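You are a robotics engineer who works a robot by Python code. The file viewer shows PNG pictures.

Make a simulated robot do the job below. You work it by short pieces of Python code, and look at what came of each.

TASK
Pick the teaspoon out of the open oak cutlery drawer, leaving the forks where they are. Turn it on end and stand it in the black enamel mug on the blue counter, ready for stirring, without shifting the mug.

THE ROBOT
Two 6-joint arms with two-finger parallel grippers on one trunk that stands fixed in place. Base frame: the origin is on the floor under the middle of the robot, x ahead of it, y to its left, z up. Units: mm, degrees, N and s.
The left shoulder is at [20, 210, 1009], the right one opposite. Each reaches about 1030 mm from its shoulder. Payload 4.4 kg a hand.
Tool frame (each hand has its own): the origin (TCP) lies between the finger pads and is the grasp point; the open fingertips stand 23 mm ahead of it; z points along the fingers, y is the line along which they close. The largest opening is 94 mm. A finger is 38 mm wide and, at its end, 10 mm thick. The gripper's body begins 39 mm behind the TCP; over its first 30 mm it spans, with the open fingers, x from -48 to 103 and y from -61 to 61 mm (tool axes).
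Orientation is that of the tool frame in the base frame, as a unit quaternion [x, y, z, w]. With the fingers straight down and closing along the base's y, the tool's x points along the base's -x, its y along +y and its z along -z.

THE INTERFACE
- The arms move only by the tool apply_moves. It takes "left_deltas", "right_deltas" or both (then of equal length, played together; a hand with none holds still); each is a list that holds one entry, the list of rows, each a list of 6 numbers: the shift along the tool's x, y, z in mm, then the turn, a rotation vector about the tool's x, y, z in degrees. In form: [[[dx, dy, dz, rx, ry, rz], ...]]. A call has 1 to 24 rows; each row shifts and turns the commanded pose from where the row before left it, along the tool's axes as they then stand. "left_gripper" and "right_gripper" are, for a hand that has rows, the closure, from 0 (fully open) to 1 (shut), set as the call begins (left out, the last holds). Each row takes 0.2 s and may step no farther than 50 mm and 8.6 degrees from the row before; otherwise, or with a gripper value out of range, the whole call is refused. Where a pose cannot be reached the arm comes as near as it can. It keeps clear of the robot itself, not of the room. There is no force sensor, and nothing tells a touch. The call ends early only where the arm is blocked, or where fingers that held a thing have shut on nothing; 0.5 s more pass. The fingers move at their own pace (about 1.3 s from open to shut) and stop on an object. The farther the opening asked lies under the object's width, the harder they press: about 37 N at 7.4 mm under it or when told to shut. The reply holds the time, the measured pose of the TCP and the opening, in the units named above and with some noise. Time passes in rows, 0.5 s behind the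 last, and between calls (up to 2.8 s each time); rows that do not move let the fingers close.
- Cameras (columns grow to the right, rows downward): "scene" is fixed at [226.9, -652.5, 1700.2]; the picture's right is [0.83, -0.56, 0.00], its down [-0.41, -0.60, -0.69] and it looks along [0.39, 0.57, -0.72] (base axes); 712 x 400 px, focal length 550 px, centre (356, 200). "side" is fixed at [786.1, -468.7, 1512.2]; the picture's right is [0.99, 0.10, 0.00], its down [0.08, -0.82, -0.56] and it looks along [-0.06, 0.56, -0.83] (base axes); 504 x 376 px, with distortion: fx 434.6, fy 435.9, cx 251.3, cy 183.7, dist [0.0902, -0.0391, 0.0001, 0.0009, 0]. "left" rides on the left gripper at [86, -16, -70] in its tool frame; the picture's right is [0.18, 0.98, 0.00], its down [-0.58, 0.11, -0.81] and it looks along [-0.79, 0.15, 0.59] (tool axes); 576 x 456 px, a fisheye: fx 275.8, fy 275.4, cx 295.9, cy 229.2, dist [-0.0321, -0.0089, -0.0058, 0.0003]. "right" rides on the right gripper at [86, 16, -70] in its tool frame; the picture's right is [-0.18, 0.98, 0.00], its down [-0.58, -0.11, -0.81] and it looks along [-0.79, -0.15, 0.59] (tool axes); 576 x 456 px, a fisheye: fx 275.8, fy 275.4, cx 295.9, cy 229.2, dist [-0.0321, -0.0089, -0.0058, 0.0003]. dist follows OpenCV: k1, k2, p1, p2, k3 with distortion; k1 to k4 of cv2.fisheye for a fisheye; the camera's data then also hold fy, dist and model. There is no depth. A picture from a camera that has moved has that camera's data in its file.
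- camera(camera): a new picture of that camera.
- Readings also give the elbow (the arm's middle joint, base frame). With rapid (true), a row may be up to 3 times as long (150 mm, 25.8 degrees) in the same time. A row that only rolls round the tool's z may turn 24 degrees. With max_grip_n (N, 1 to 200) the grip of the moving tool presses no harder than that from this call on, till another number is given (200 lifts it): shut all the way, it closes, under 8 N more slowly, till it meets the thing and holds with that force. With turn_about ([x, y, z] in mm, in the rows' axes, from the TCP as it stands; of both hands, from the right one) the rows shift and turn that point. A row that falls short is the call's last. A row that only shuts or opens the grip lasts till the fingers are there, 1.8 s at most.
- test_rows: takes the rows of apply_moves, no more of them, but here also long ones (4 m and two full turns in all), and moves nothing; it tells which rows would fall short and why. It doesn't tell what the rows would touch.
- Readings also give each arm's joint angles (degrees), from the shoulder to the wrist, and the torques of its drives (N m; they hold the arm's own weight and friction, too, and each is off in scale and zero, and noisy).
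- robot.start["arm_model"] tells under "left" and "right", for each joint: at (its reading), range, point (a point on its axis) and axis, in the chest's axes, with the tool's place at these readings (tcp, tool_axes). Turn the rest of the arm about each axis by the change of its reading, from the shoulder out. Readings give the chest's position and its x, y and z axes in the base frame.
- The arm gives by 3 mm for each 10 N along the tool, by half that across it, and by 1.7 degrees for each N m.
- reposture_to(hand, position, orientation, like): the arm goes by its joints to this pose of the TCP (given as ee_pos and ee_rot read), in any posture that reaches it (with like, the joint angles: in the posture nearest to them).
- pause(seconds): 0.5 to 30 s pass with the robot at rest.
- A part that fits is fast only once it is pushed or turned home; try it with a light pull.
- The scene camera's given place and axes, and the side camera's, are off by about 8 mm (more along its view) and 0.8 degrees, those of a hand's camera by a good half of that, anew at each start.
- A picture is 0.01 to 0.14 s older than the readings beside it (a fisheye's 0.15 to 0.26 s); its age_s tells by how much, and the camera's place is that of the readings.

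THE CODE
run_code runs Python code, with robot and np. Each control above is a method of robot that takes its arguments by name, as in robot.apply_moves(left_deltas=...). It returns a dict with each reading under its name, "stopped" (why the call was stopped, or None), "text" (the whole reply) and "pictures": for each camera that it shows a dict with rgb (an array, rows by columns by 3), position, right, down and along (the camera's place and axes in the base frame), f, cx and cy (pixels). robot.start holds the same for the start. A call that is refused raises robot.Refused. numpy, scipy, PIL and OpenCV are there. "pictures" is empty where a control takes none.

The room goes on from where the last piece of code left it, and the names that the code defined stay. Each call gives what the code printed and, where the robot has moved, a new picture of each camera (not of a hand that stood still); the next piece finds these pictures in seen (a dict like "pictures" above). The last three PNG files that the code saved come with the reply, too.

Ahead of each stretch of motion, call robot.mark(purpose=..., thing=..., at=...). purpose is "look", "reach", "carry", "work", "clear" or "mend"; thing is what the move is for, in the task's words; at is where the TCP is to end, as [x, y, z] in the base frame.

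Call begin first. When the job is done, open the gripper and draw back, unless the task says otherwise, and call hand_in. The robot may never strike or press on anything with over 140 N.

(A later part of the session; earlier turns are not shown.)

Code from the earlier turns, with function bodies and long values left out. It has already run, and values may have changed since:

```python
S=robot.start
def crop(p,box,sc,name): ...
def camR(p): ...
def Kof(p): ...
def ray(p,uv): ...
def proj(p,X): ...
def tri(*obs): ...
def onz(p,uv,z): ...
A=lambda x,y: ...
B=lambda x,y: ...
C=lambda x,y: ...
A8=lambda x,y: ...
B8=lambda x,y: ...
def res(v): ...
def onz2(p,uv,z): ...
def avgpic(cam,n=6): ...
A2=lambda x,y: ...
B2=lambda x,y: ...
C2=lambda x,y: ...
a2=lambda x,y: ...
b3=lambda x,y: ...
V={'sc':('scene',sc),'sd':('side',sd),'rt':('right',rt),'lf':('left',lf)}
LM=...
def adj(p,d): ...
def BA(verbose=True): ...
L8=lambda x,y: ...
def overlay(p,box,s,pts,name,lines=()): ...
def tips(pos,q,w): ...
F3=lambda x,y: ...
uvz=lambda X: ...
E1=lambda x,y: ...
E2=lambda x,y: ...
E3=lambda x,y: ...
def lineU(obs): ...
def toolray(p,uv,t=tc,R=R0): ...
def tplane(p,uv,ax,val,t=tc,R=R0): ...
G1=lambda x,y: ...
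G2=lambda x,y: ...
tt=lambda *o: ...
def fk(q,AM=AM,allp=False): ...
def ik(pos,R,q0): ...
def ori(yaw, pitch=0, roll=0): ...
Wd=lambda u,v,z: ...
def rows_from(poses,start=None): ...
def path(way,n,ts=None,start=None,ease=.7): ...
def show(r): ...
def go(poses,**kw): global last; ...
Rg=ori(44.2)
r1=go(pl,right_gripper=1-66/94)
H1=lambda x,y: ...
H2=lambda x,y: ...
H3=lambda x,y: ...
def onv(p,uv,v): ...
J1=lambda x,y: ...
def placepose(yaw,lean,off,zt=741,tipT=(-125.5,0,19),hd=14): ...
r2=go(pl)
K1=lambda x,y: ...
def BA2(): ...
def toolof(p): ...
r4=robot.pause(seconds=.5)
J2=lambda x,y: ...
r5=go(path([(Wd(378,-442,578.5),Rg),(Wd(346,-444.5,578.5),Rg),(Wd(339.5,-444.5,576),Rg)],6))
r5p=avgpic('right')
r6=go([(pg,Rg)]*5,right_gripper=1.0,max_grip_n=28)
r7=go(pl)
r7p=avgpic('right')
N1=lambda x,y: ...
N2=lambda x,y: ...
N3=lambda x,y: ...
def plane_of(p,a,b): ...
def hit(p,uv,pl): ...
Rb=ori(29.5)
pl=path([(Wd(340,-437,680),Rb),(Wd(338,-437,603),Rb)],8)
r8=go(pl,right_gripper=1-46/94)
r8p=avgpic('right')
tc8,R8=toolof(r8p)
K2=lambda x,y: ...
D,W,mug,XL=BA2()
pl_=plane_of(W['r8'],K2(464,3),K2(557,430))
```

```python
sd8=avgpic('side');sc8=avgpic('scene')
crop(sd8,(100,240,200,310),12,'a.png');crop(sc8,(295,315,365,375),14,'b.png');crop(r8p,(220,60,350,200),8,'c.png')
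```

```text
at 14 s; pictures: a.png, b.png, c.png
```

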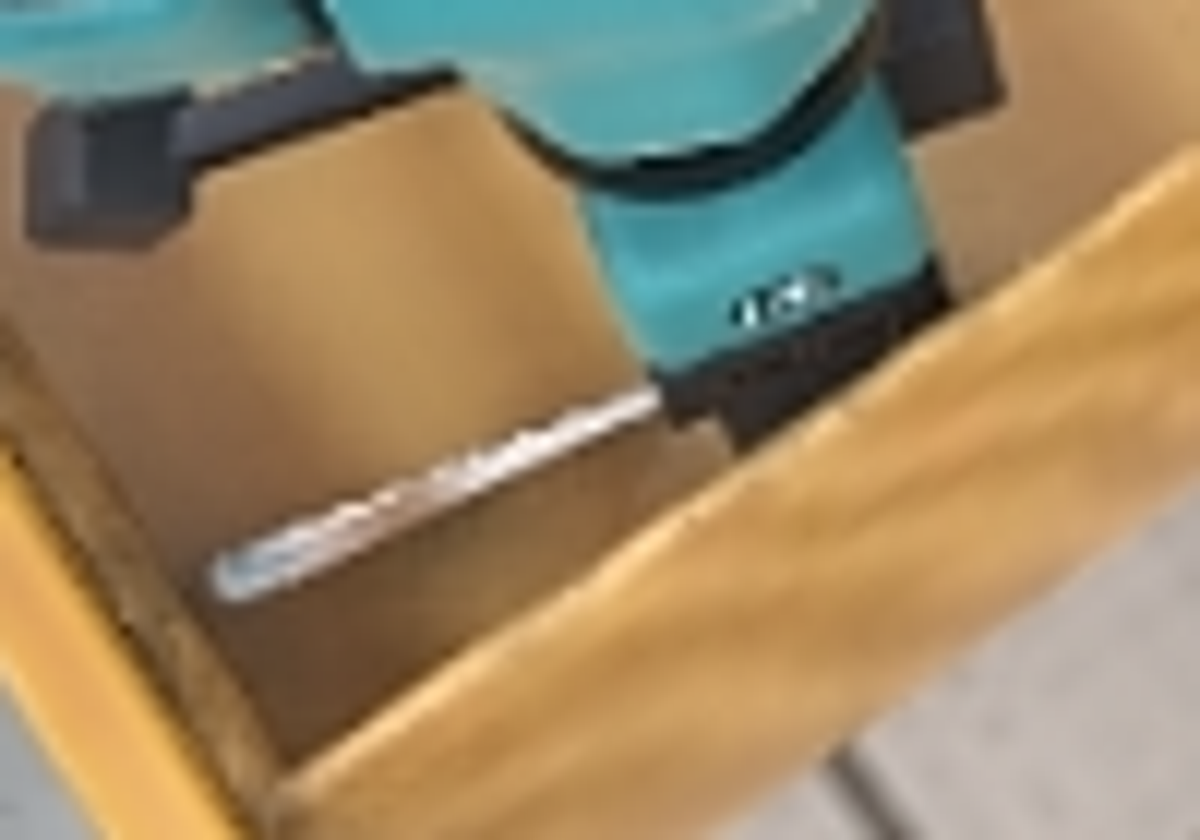

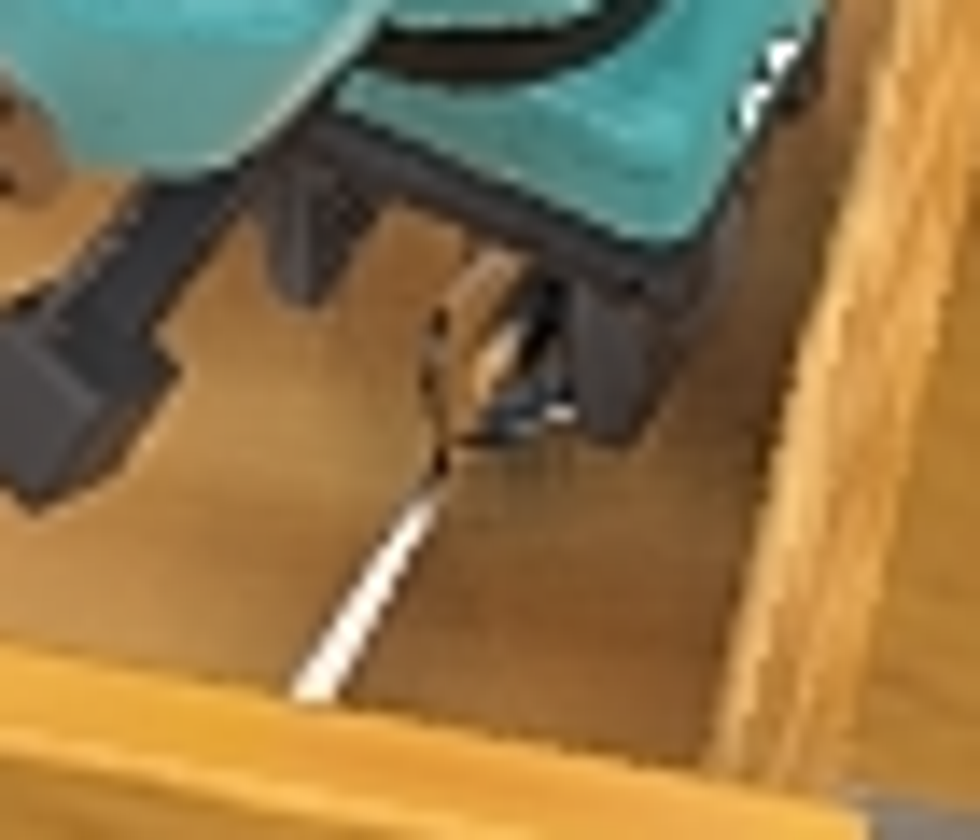

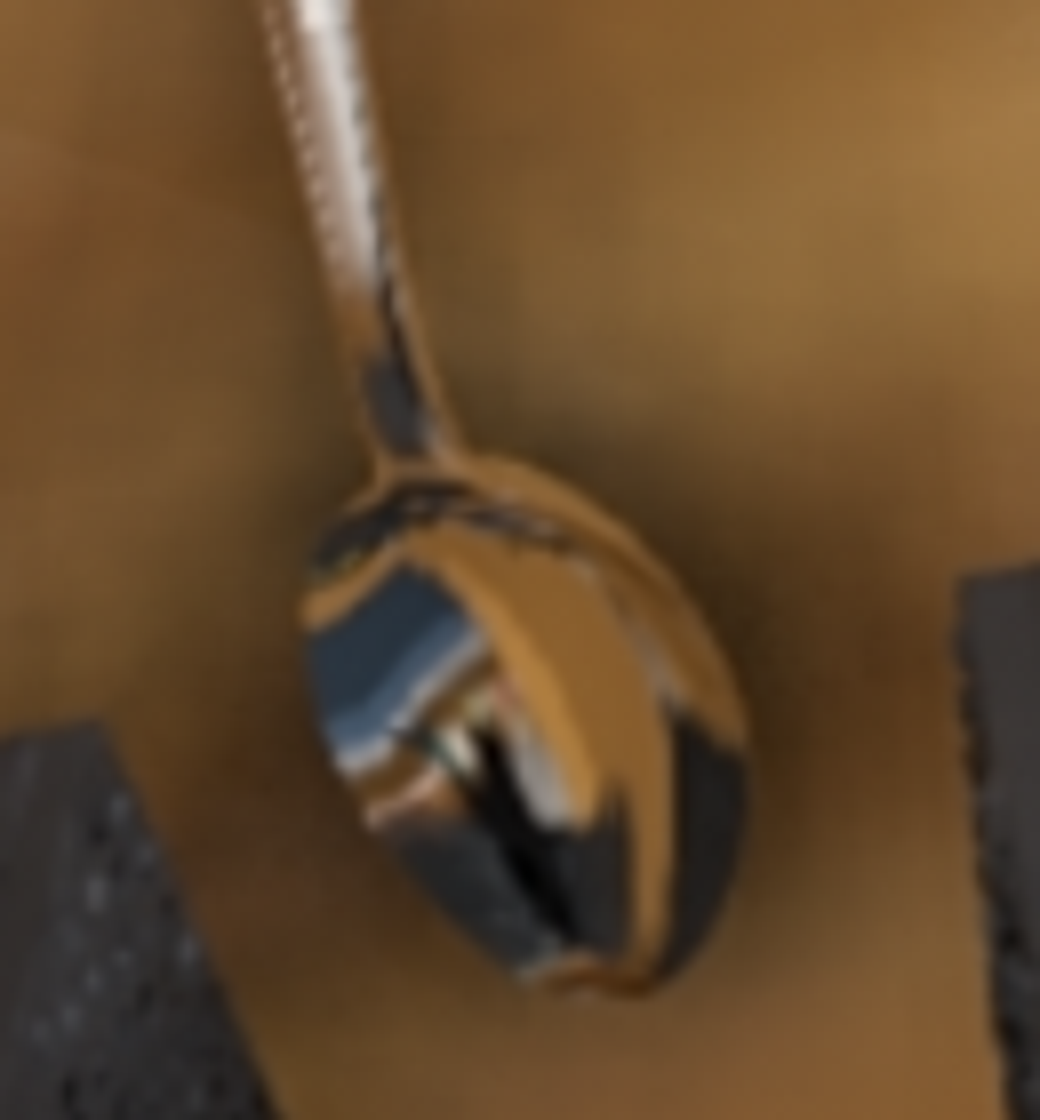

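```python
del LM['tip2']['r7'],LM['neck2']['r7']
pg=Wd(337,-437.7,580)
go(path([(pg,Rb)],3,ease=.5))
r9=go([(pg,Rb)]*6,right_gripper=1.0,max_grip_n=28)
r9p=avgpic('right',2);crop(r9p,(130,0,450,250),4,'a.png')
r10=go(path([(Wd(342,-436,610),Rb)],4))
r10p=avgpic('right');crop(r10p,(130,0,450,250),4,'b.png');sd10=avgpic('side');crop(sd10,(100,225,200,295),12,'c.png')
```

```text
max step 10.9 0.0
stopped None t 15.0 pos [546.7 -80.9 579.9] uvz [ 335.6 -439.1  579.9] err [-1.4 -1.4 -0.1] [-0.    0.   -0.05] w 45.9 
 q [-1.8, 72.9, 0.0, 113.4, -105.0, 20.7, 78.4] tq [-10.12, -36.91, -2.02, -2.13, -0.62, -0.33, -0.96]
max step 0.0 0.0
stopped None t 17.1 pos [546.3 -80.7 579.9] uvz [ 335.4 -438.7  579.9] err [-1.6 -1.  -0.1] [0.   0.   0.07] w 26.9 
 q [-1.8, 72.9, 0.0, 113.4, -105.1, 20.8, 78.6] tq [-10.54, -37.77, -0.6, -2.1, -0.62, -0.2, -0.9]
max step 11.0 0.0
stopped None t 18.4 pos [548.9 -74.8 611. ] uvz [ 341.4 -436.3  611. ] err [-0.6 -0.3  1. ] [-0.08 -0.14  0.07] w 26.9 
 q [-4.2, 69.6, 0.0, 115.4, -99.6, 20.2, 75.2] tq [-10.27, -36.29, -1.76, -1.88, -0.49, -0.26, -0.99]
at 18 s; pictures: scene, right, side, a.png, b.png, c.png
```

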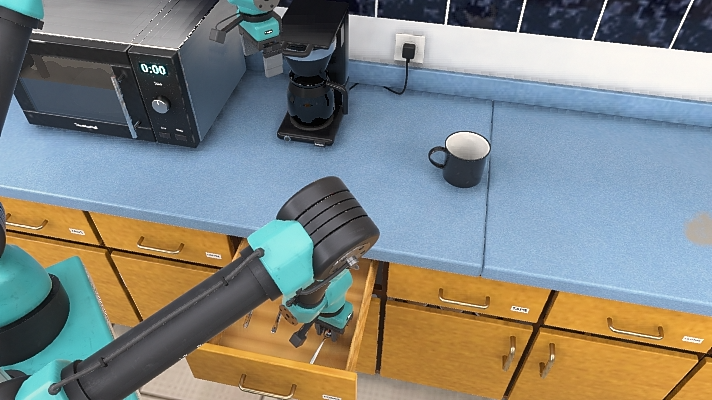

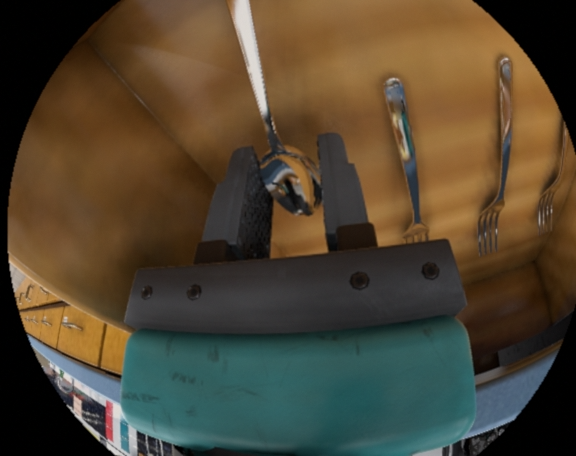

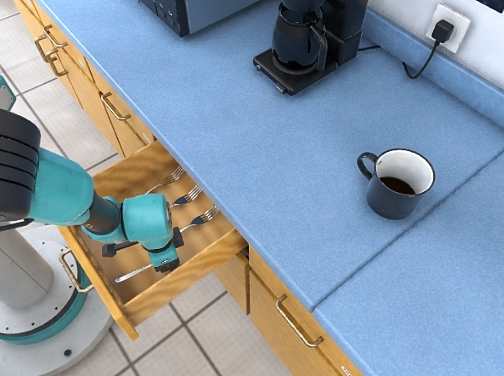

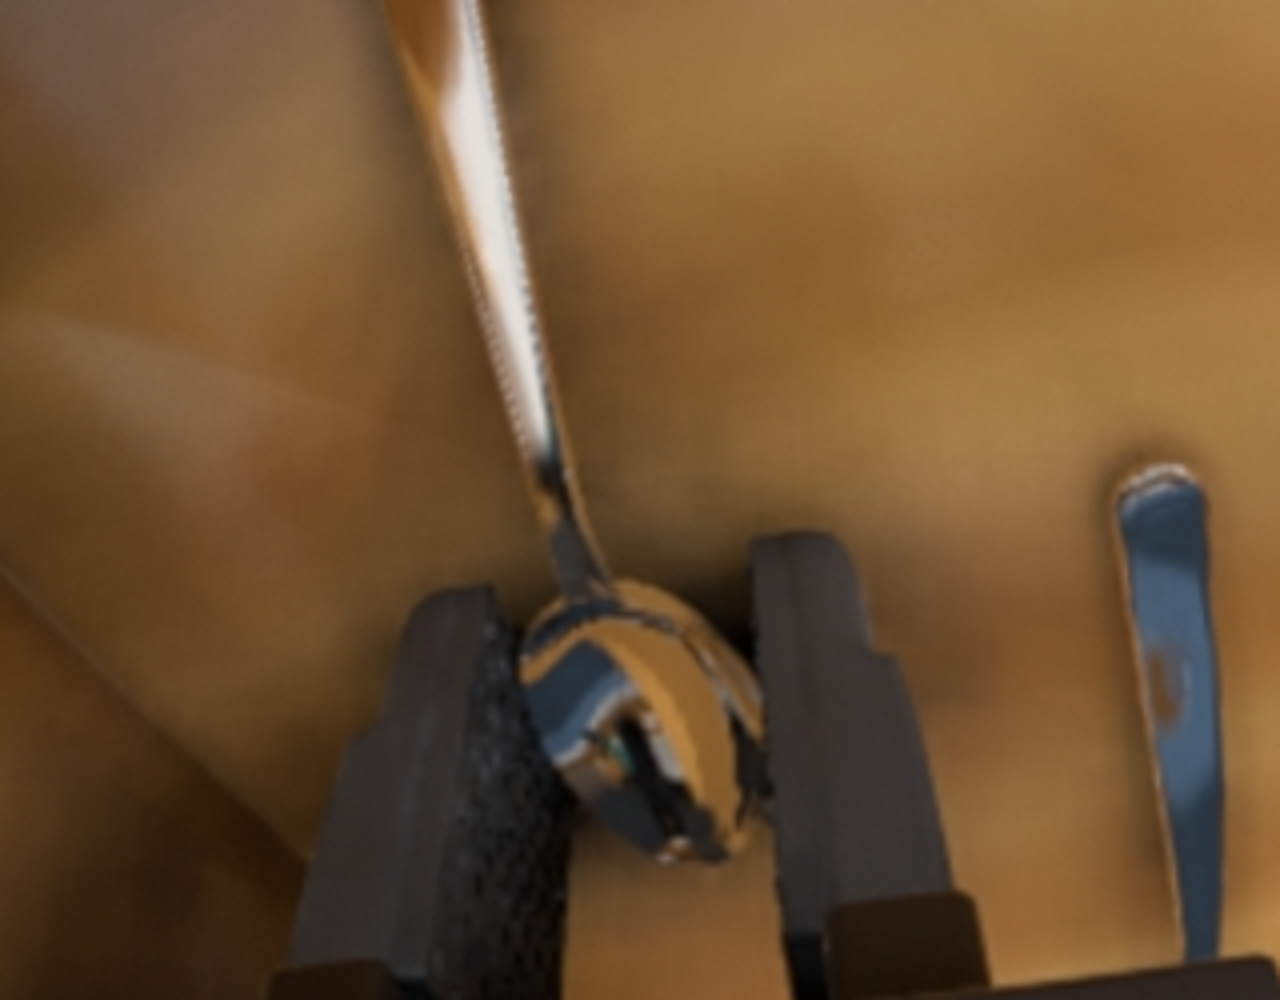

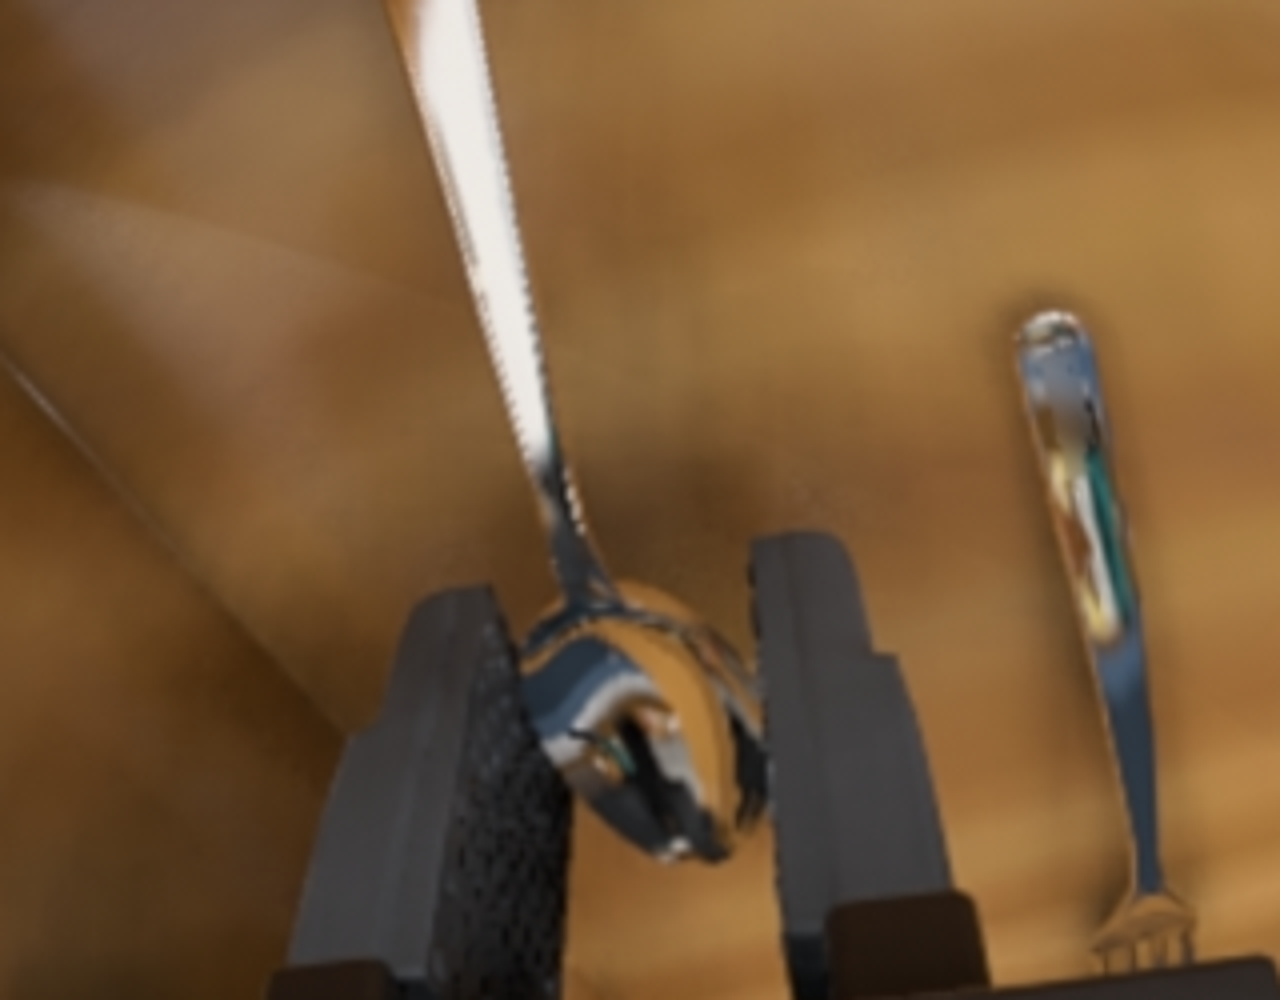

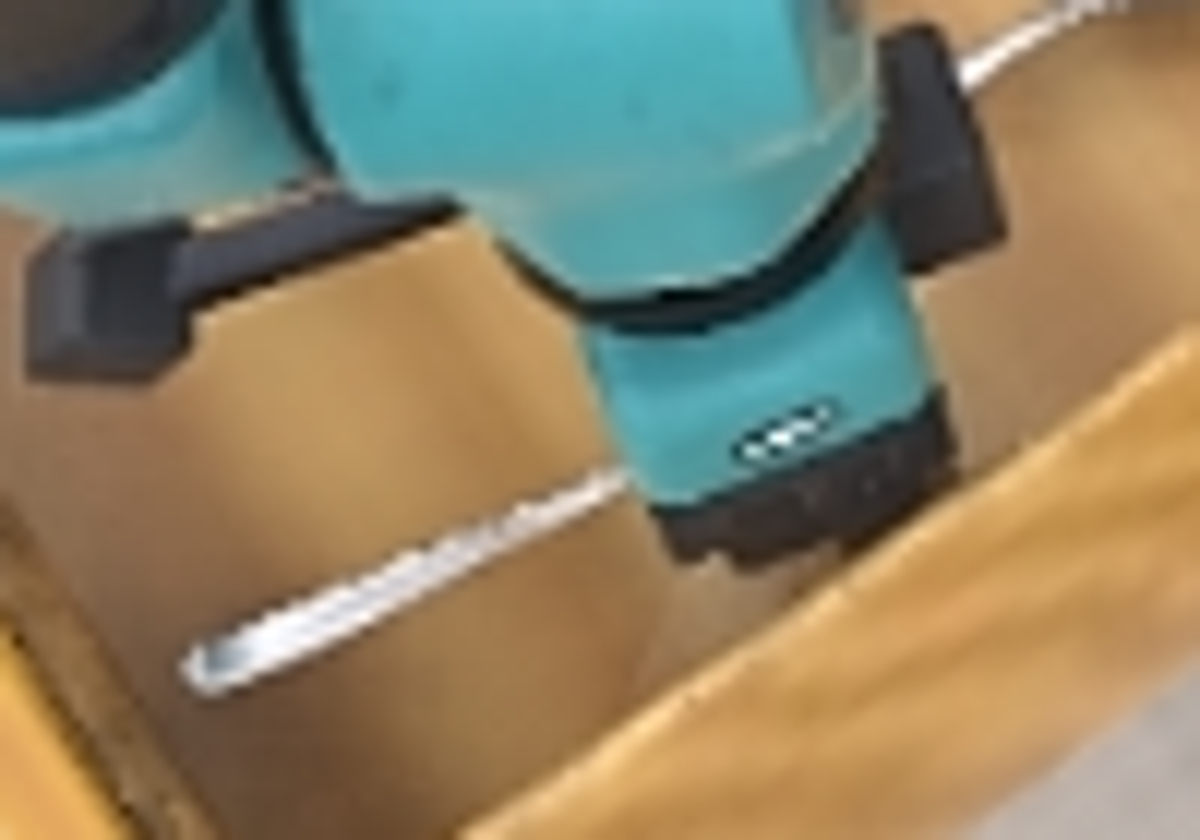

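```python
print('counter face u',uvz(XL['seam_bot']),uvz(XL['seam_top']))
for vv,yaw in((-440,44.2),(-440,34),(-440,54)):
  q=r10['right_joint angles']
  for nm,p,R in(('up',Wd(360,-436,790),ori(36)),('set',Wd(558,vv,758),ori(yaw)),('re10',Wd(480,vv,770),ori(yaw,10)),('re15',Wd(452,vv,740),ori(yaw,15)),('re20',Wd(452,vv,740),ori(yaw,20)),('lift',Wd(470,vv,860),ori(yaw,20))):
    q,e=ik(p,R,q);print(yaw,nm,p.round(),q.round(1),round(e,2))
```

```text
counter face u [ 484.1 -750.6  700.5] [ 486.2 -750.1  734.1]
44.2 up [562. -62. 790.] [-17.7  51.7   0.  117.8 -50.1  25.2  30. ] 0.0
44.2 set [707.  74. 758.] [-24.3  72.4   0.   73.8 -26.   45.4   0.4] 0.0
44.2 re10 [651.  19. 770.] [-20.5  60.8   0.  100.9 -43.4  21.7  16. ] 0.0
44.2 re15 [631.  -0. 740.] [-13.1  60.1   0.  111.2 -88.9  11.5  55.1] 0.0
44.2 re20 [631.  -0. 740.] [  -8.3   59.9    0.   111.8 -122.9    9.1   84. ] 0.0
44.2 lift [644.  12. 860.] [-21.2  50.    0.  109.3 -48.4  14.   21. ] 0.0
34 up [562. -62. 790.] [-17.7  51.7   0.  117.8 -50.1  25.2  30. ] 0.0
34 set [707.  74. 758.] [-24.3  72.4   0.   73.8 -26.   45.4  10.6] 0.0
34 re10 [651.  19. 770.] [-20.4  60.6   0.  102.2 -49.9  21.6  32.4] 0.0
34 re15 [631.  -0. 740.] [-12.8  60.2   0.  111.7 -97.   13.9  72.6] 0.0
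34 re20 [631.  -0. 740.] [  -9.    60.     0.   112.3 -124.8   13.    96.2] 0.0
34 lift [644.  12. 860.] [-20.1  49.7   0.  112.1 -68.7  14.4  49.8] 0.0
54 up [562. -62. 790.] [-17.7  51.7   0.  117.8 -50.1  25.2  30. ] 0.0
54 set [707.  74. 758.] [-24.3  72.4   0.   73.8 -26.   45.4  -9.4] 0.0
54 re10 [651.  19. 770.] [-20.6  61.    0.   99.3 -36.7  22.5  -0.1] 0.0
54 re15 [631.  -0. 740.] [-14.5  60.3   0.  109.9 -71.6  10.2  29.7] 0.0
54 re20 [631.  -0. 740.] [  -8.6   59.8    0.   111.6 -113.7    5.7   65.8] 0.0
54 lift [644.  12. 860.] [-21.9  50.6   0.  105.  -27.5  16.7  -8.3] 0.0
at 18 s; pictures: none, as the robot has not moved
```

```python
pl=path([(Wd(352,-434,700),ori(31)),(Wd(410,-435,778),ori(36)),(Wd(510,-439,785),ori(42)),(Wd(555,-440,772),Rg),(Wd(559,-440,759),Rg)],15)
print([uvz(p).round().tolist() for p,R in pl])
robot.mark(purpose='mend',thing='teaspoon',at=pl[-1][0].round().tolist())
r11=go(pl)
r11p=avgpic('right');crop(r11p,(130,0,450,250),4,'a.png');sd11=avgpic('side');crop(sd11,(150,100,290,220),8,'b.png');tc11,R11=toolof(r11p);print(uvz(tc11))
```

```text
[[342.0, -436.0, 618.0], [342.0, -436.0, 629.0], [344.0, -436.0, 645.0], [346.0, -435.0, 666.0], [351.0, -434.0, 693.0], [361.0, -434.0, 726.0], [385.0, -434.0, 762.0], [415.0, -435.0, 779.0], [451.0, -437.0, 783.0], [487.0, -438.0, 785.0], [516.0, -439.0, 785.0], [540.0, -440.0, 780.0], [553.0, -440.0, 774.0], [557.0, -440.0, 767.0], [559.0, -440.0, 759.0]]
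max step 43.4 2.3
stopped None t 22.0 pos [707.1  73.2 762.1] uvz [ 558.  -440.4  762.1] err [-1.  -0.4  3.1] [0.   0.   0.04] w 27.1 
 q [-24.4, 72.3, 0.0, 73.3, -25.7, 46.0, 0.2] tq [-10.02, -37.21, -1.58, -7.06, -0.55, -0.43, -0.95]
[ 557.3 -440.8  762.4]
at 22 s; pictures: scene, right, side, a.png, b.png
```

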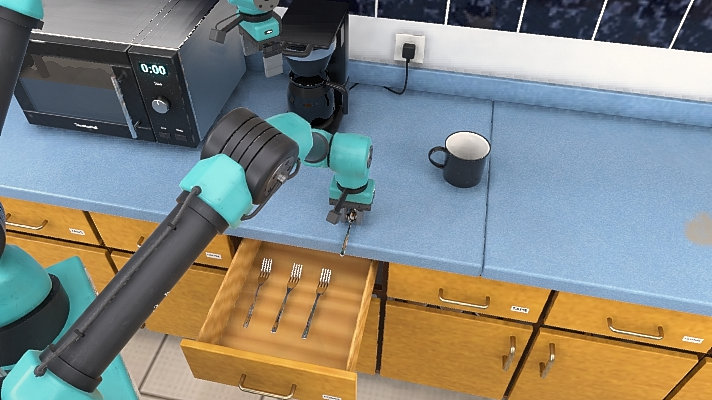

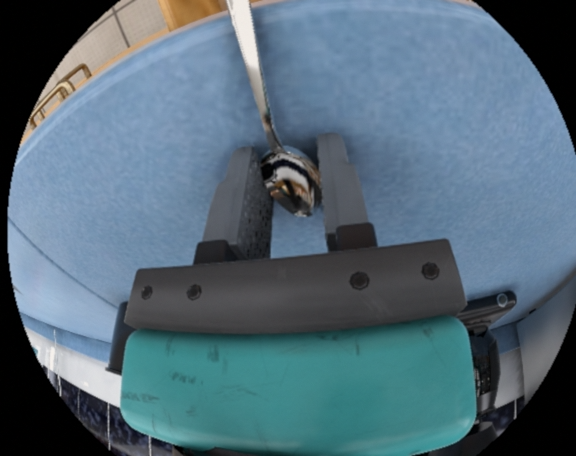

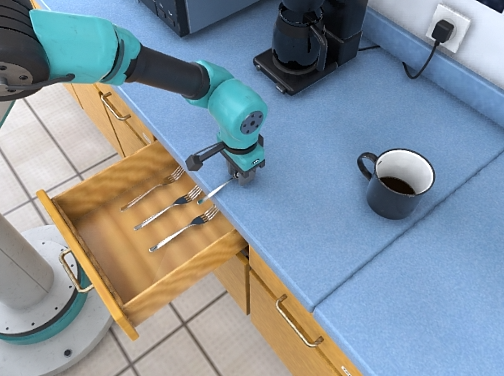

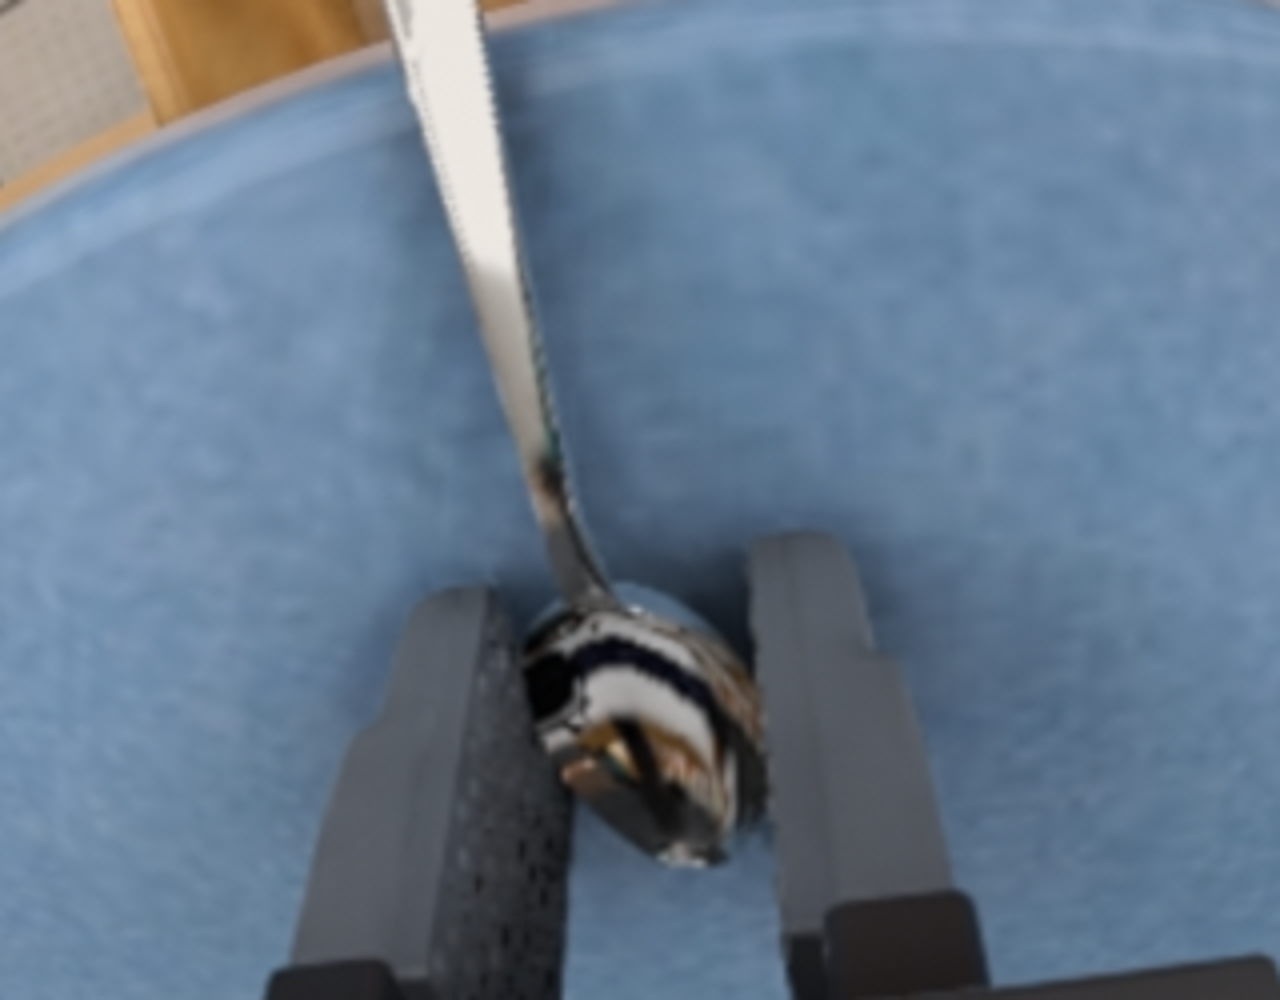

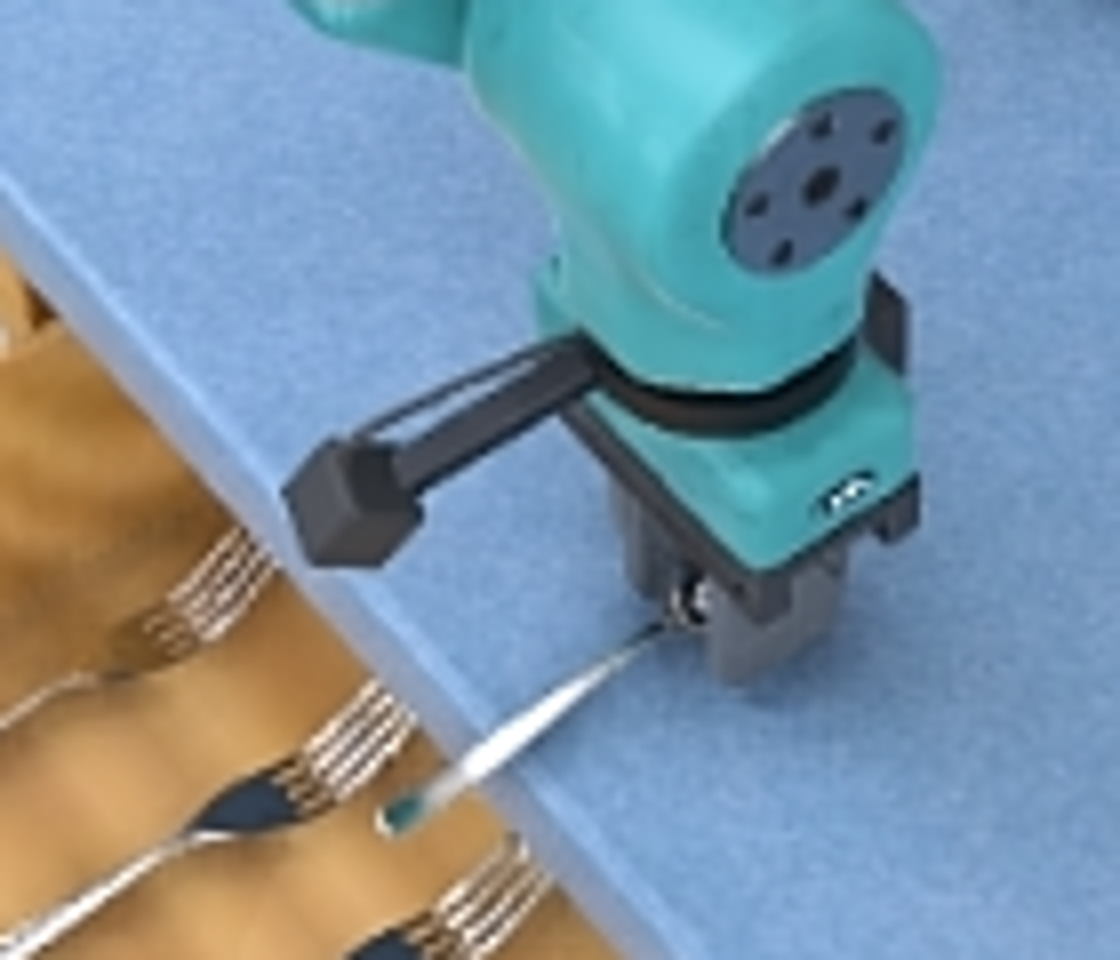

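```python
w11=adj(r11p,D['right'])
print('edge',[uvz(onz(w11,K2(*q),735)).tolist() for q in((100,170),(380,68),(560,24))])
N4=lambda x,y:(150+x/8-.5,100+y/8-.5)
print('end',uvz(onz(W['sd'],N4(378,825),740)))
def feats(q):
    p,R,P=fk(q,allp=True);g=np.array([0,0,-9.81e-3]);out=[]
    for j in(1,3):
        q2=np.array(q,float);q2[j]+=.01;p2,R2_,P2=fk(q2,allp=True)
        out.append([((b-a)/np.radians(.01))@g for a,b in((P[3],P2[3]),(P[5],P2[5]),(p,p2))])
    return np.array(out)
for nm,r in(('S',S),('r1',r1),('r2',r2),('r4',r4),('r5',r5),('r6',r6),('r7',r7),('r8',r8),('r9',r9),('r10',r10),('r11',r11)):
    print(nm,feats(r['right_joint angles']).round(2).tolist(),r['right_joint torques'][1],r['right_joint torques'][3])
crop(r11p,(0,150,160,400),5,'a.png')
```

```text
edge [[479.2, -479.0, 735.0], [480.3, -449.6, 735.0], [480.7, -433.4, 735.0]]
end [ 442.8 -441.6  740. ]
S [[2.65, 5.11, 5.11], [0.0, 2.46, 2.46]] -31.47 -7.53
r1 [[3.74, 5.13, 5.13], [0.0, 1.39, 1.39]] -35.98 -4.07
r2 [[4.2, 5.4, 5.41], [0.0, 1.21, 1.21]] -36.94 -2.92
r4 [[4.23, 5.35, 5.35], [0.0, 1.11, 1.12]] -38.03 -3.09
r5 [[4.22, 4.94, 4.94], [0.0, 0.72, 0.73]] -33.98 -0.46
r6 [[4.22, 4.93, 4.93], [0.0, 0.71, 0.71]] -37.34 -1.53
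r7 [[3.34, 5.07, 5.08], [0.0, 1.73, 1.74]] -33.29 -4.93
r8 [[4.16, 4.93, 4.93], [0.0, 0.77, 0.77]] -36.63 -1.85
r9 [[4.22, 4.89, 4.89], [0.0, 0.67, 0.67]] -37.77 -2.1
r10 [[4.14, 4.95, 4.95], [0.0, 0.81, 0.81]] -36.29 -1.88
r11 [[4.08, 6.92, 6.92], [0.0, 2.84, 2.84]] -37.21 -7.06
at 22 s; pictures: a.png
```

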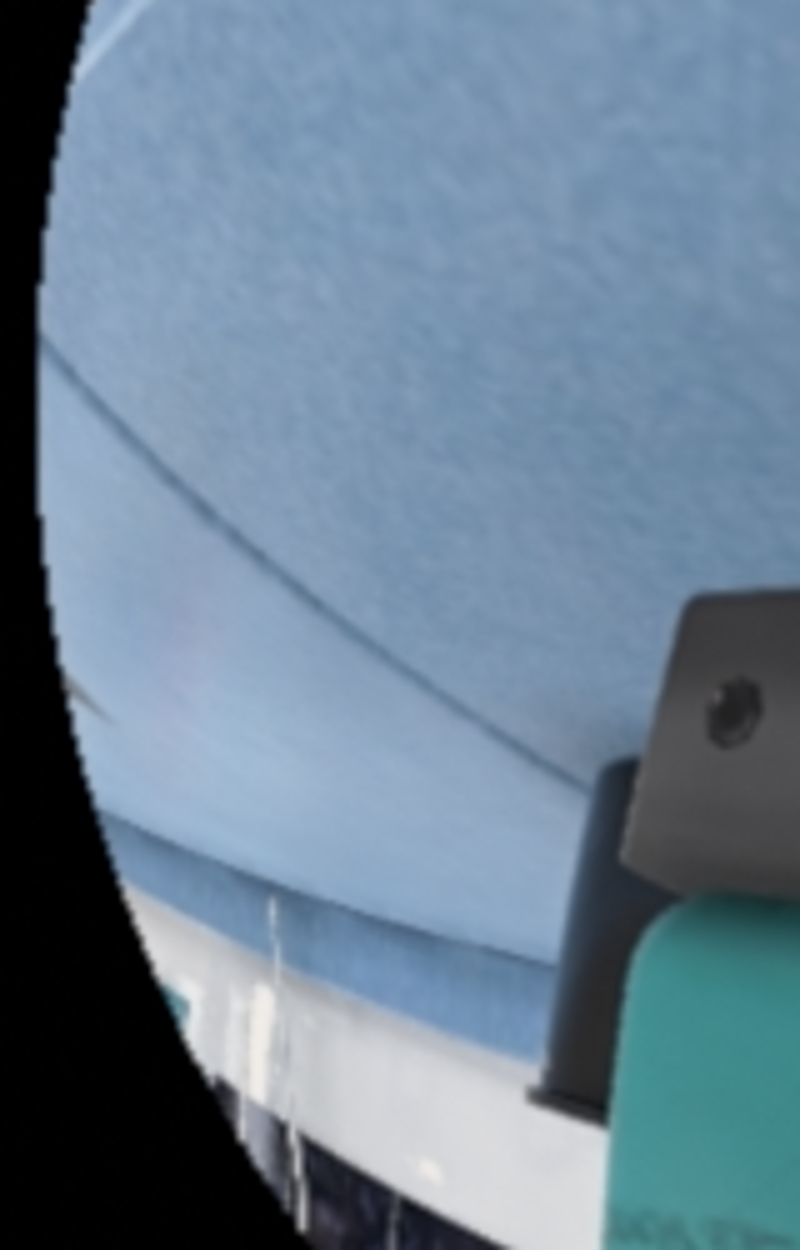

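```python
Rq=ori(44.2,10)
robot.mark(purpose='mend',thing='teaspoon',at=Wd(453.5,-440.5,745).round().tolist())
r=go([(Wd(559,-440,760.5),Rg)]*2,right_gripper=1-40/94)
assert r['right_grip_width']>33
r12=go(path([(Wd(545,-440,768),Rg),(Wd(470,-440,771),ori(44.2,6)),(Wd(452,-440.5,762),ori(44.2,9)),(Wd(453,-440.5,745),Rq)],10))
r12p=avgpic('right');crop(r12p,(130,20,450,270),4,'a.png');sd12=avgpic('side');crop(sd12,(150,130,290,250),8,'b.png');tc12,R12=toolof(r12p);print(uvz(tc12))
```

```text
max step 1.5 0.0
stopped None t 22.5 pos [707.4  72.5 762.2] uvz [ 557.7 -441.1  762.2] err [-1.3 -1.1  1.7] [0.   0.   0.04] w 39.4 
 q [-24.3, 72.3, 0.0, 73.2, -25.7, 46.1, 0.0] tq [-11.16, -37.48, -1.28, -5.98, -0.4, -0.56, -0.93]
max step 21.9 2.3
stopped None t 24.8 pos [631.8  -3.1 745.8] uvz [ 450.8 -442.7  745.8] err [-2.2 -2.2  0.8] [-0.05  0.07  0.09] w 39.5 
 q [-17.5, 60.8, 0.0, 106.6, -56.7, 17.5, 27.3] tq [-9.61, -36.71, -1.9, -5.62, -0.68, -0.56, -0.94]
[ 451.6 -441.2  745.9]
at 25 s; pictures: scene, right, side, a.png, b.png
```

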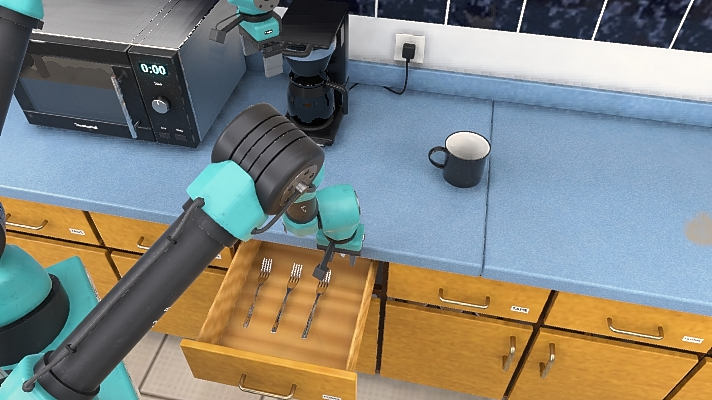

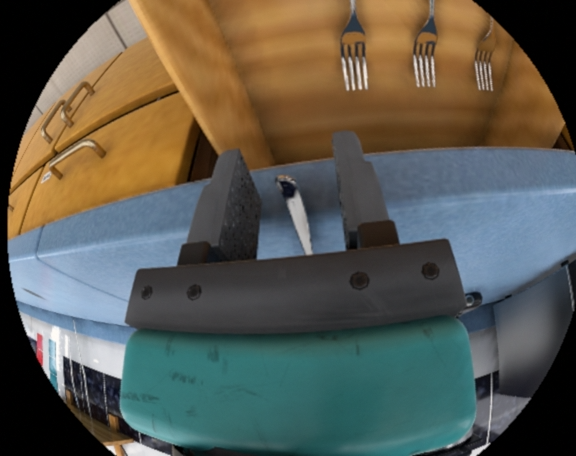

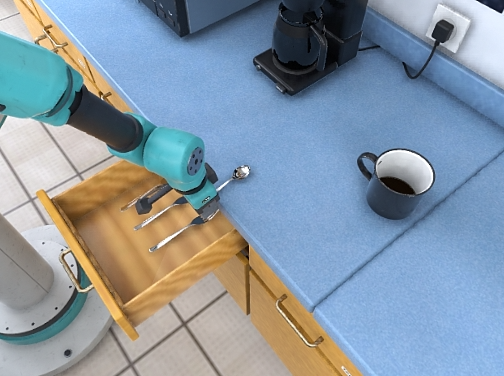

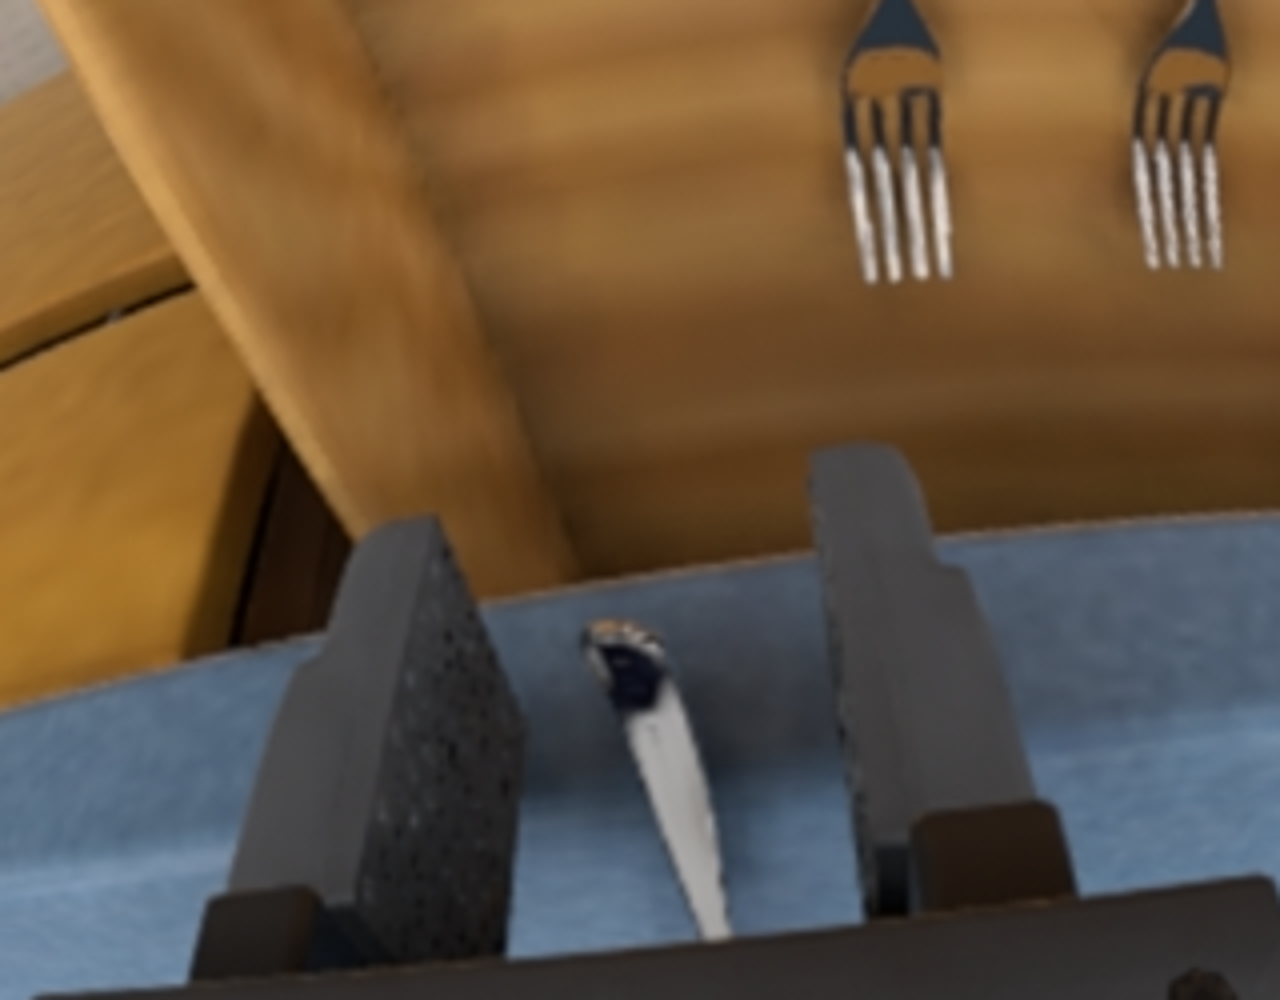

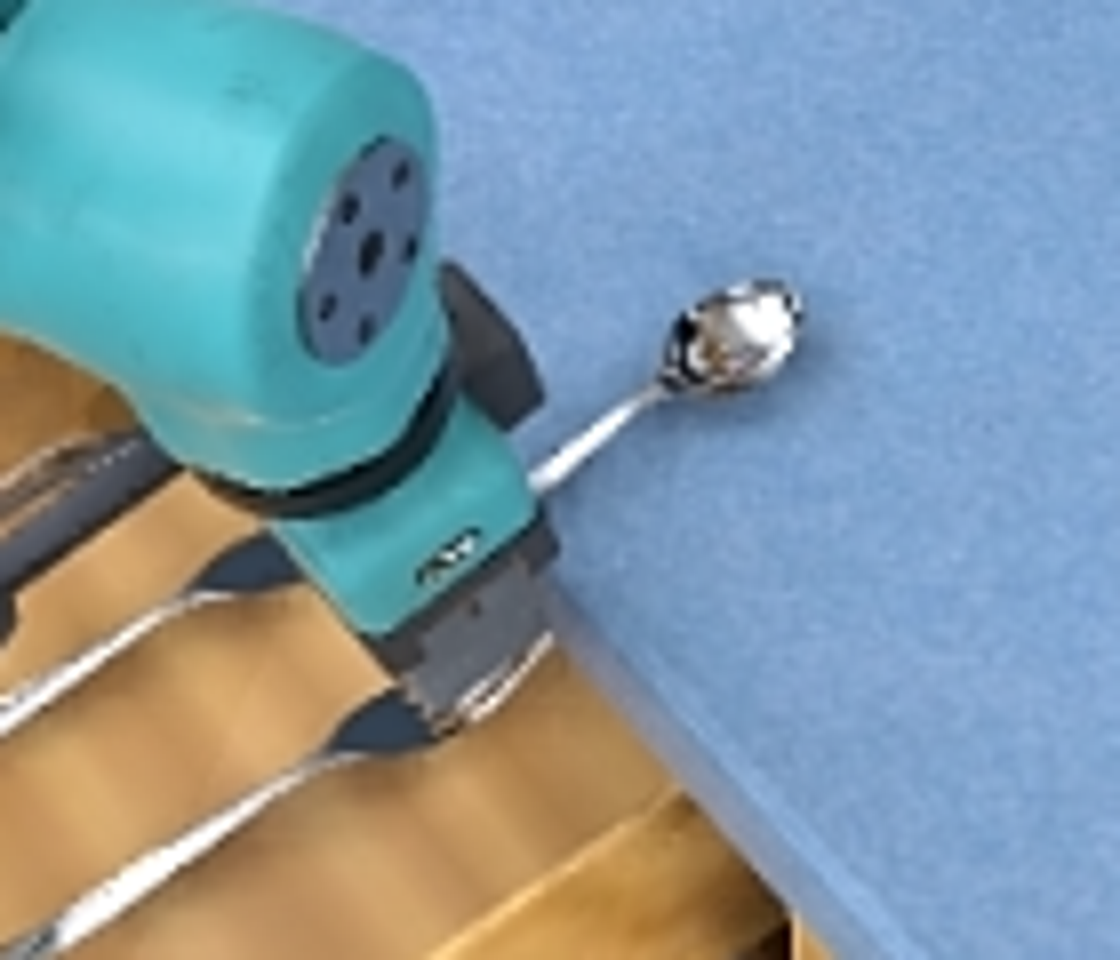

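```python
w12=adj(r12p,D['right']);N5=lambda x,y:(150+x/8-.5,130+y/8-.5)
for q,z in(((615,620),736),((715,935),745)):X=onz(w12,K1(*q),z);print(uvz(X),R12.inv().apply(X-tc12).round(1))
X=onz(W['sd'],N5(801,295),749);print('tip',uvz(X),R12.inv().apply(X-tc12).round(1))
pg=Wd(455.5,-440.3,745)
r13=go([(pg,Rq)]*6,right_gripper=1.0,max_grip_n=30)
r13p=avgpic('right',1);r13p=avgpic('right',3);crop(r13p,(130,20,450,270),4,'a.png');sd13=avgpic('side');crop(sd13,(150,130,290,250),8,'b.png')
```

```text
[ 441.1 -442.6  736. ] [12.  -1.4  7.9]
[ 506.9 -443.1  745. ] [-54.3  -1.6  10.3]
tip [ 582.1 -442.3  749. ] [-129.1   -0.5   19.3]
max step 2.5 0.0
stopped None t 26.3 pos [633.3   1.4 746.4] uvz [ 455.  -440.5  746.4] err [-0.5 -0.2  1.4] [-0.21  0.13 -0.  ] w 8.2 
 q [-17.7, 61.1, 0.0, 106.0, -55.7, 17.7, 26.4] tq [-10.04, -36.91, -1.6, -6.19, -0.7, -0.52, -0.84]
at 26 s; pictures: scene, right, side, a.png, b.png
```

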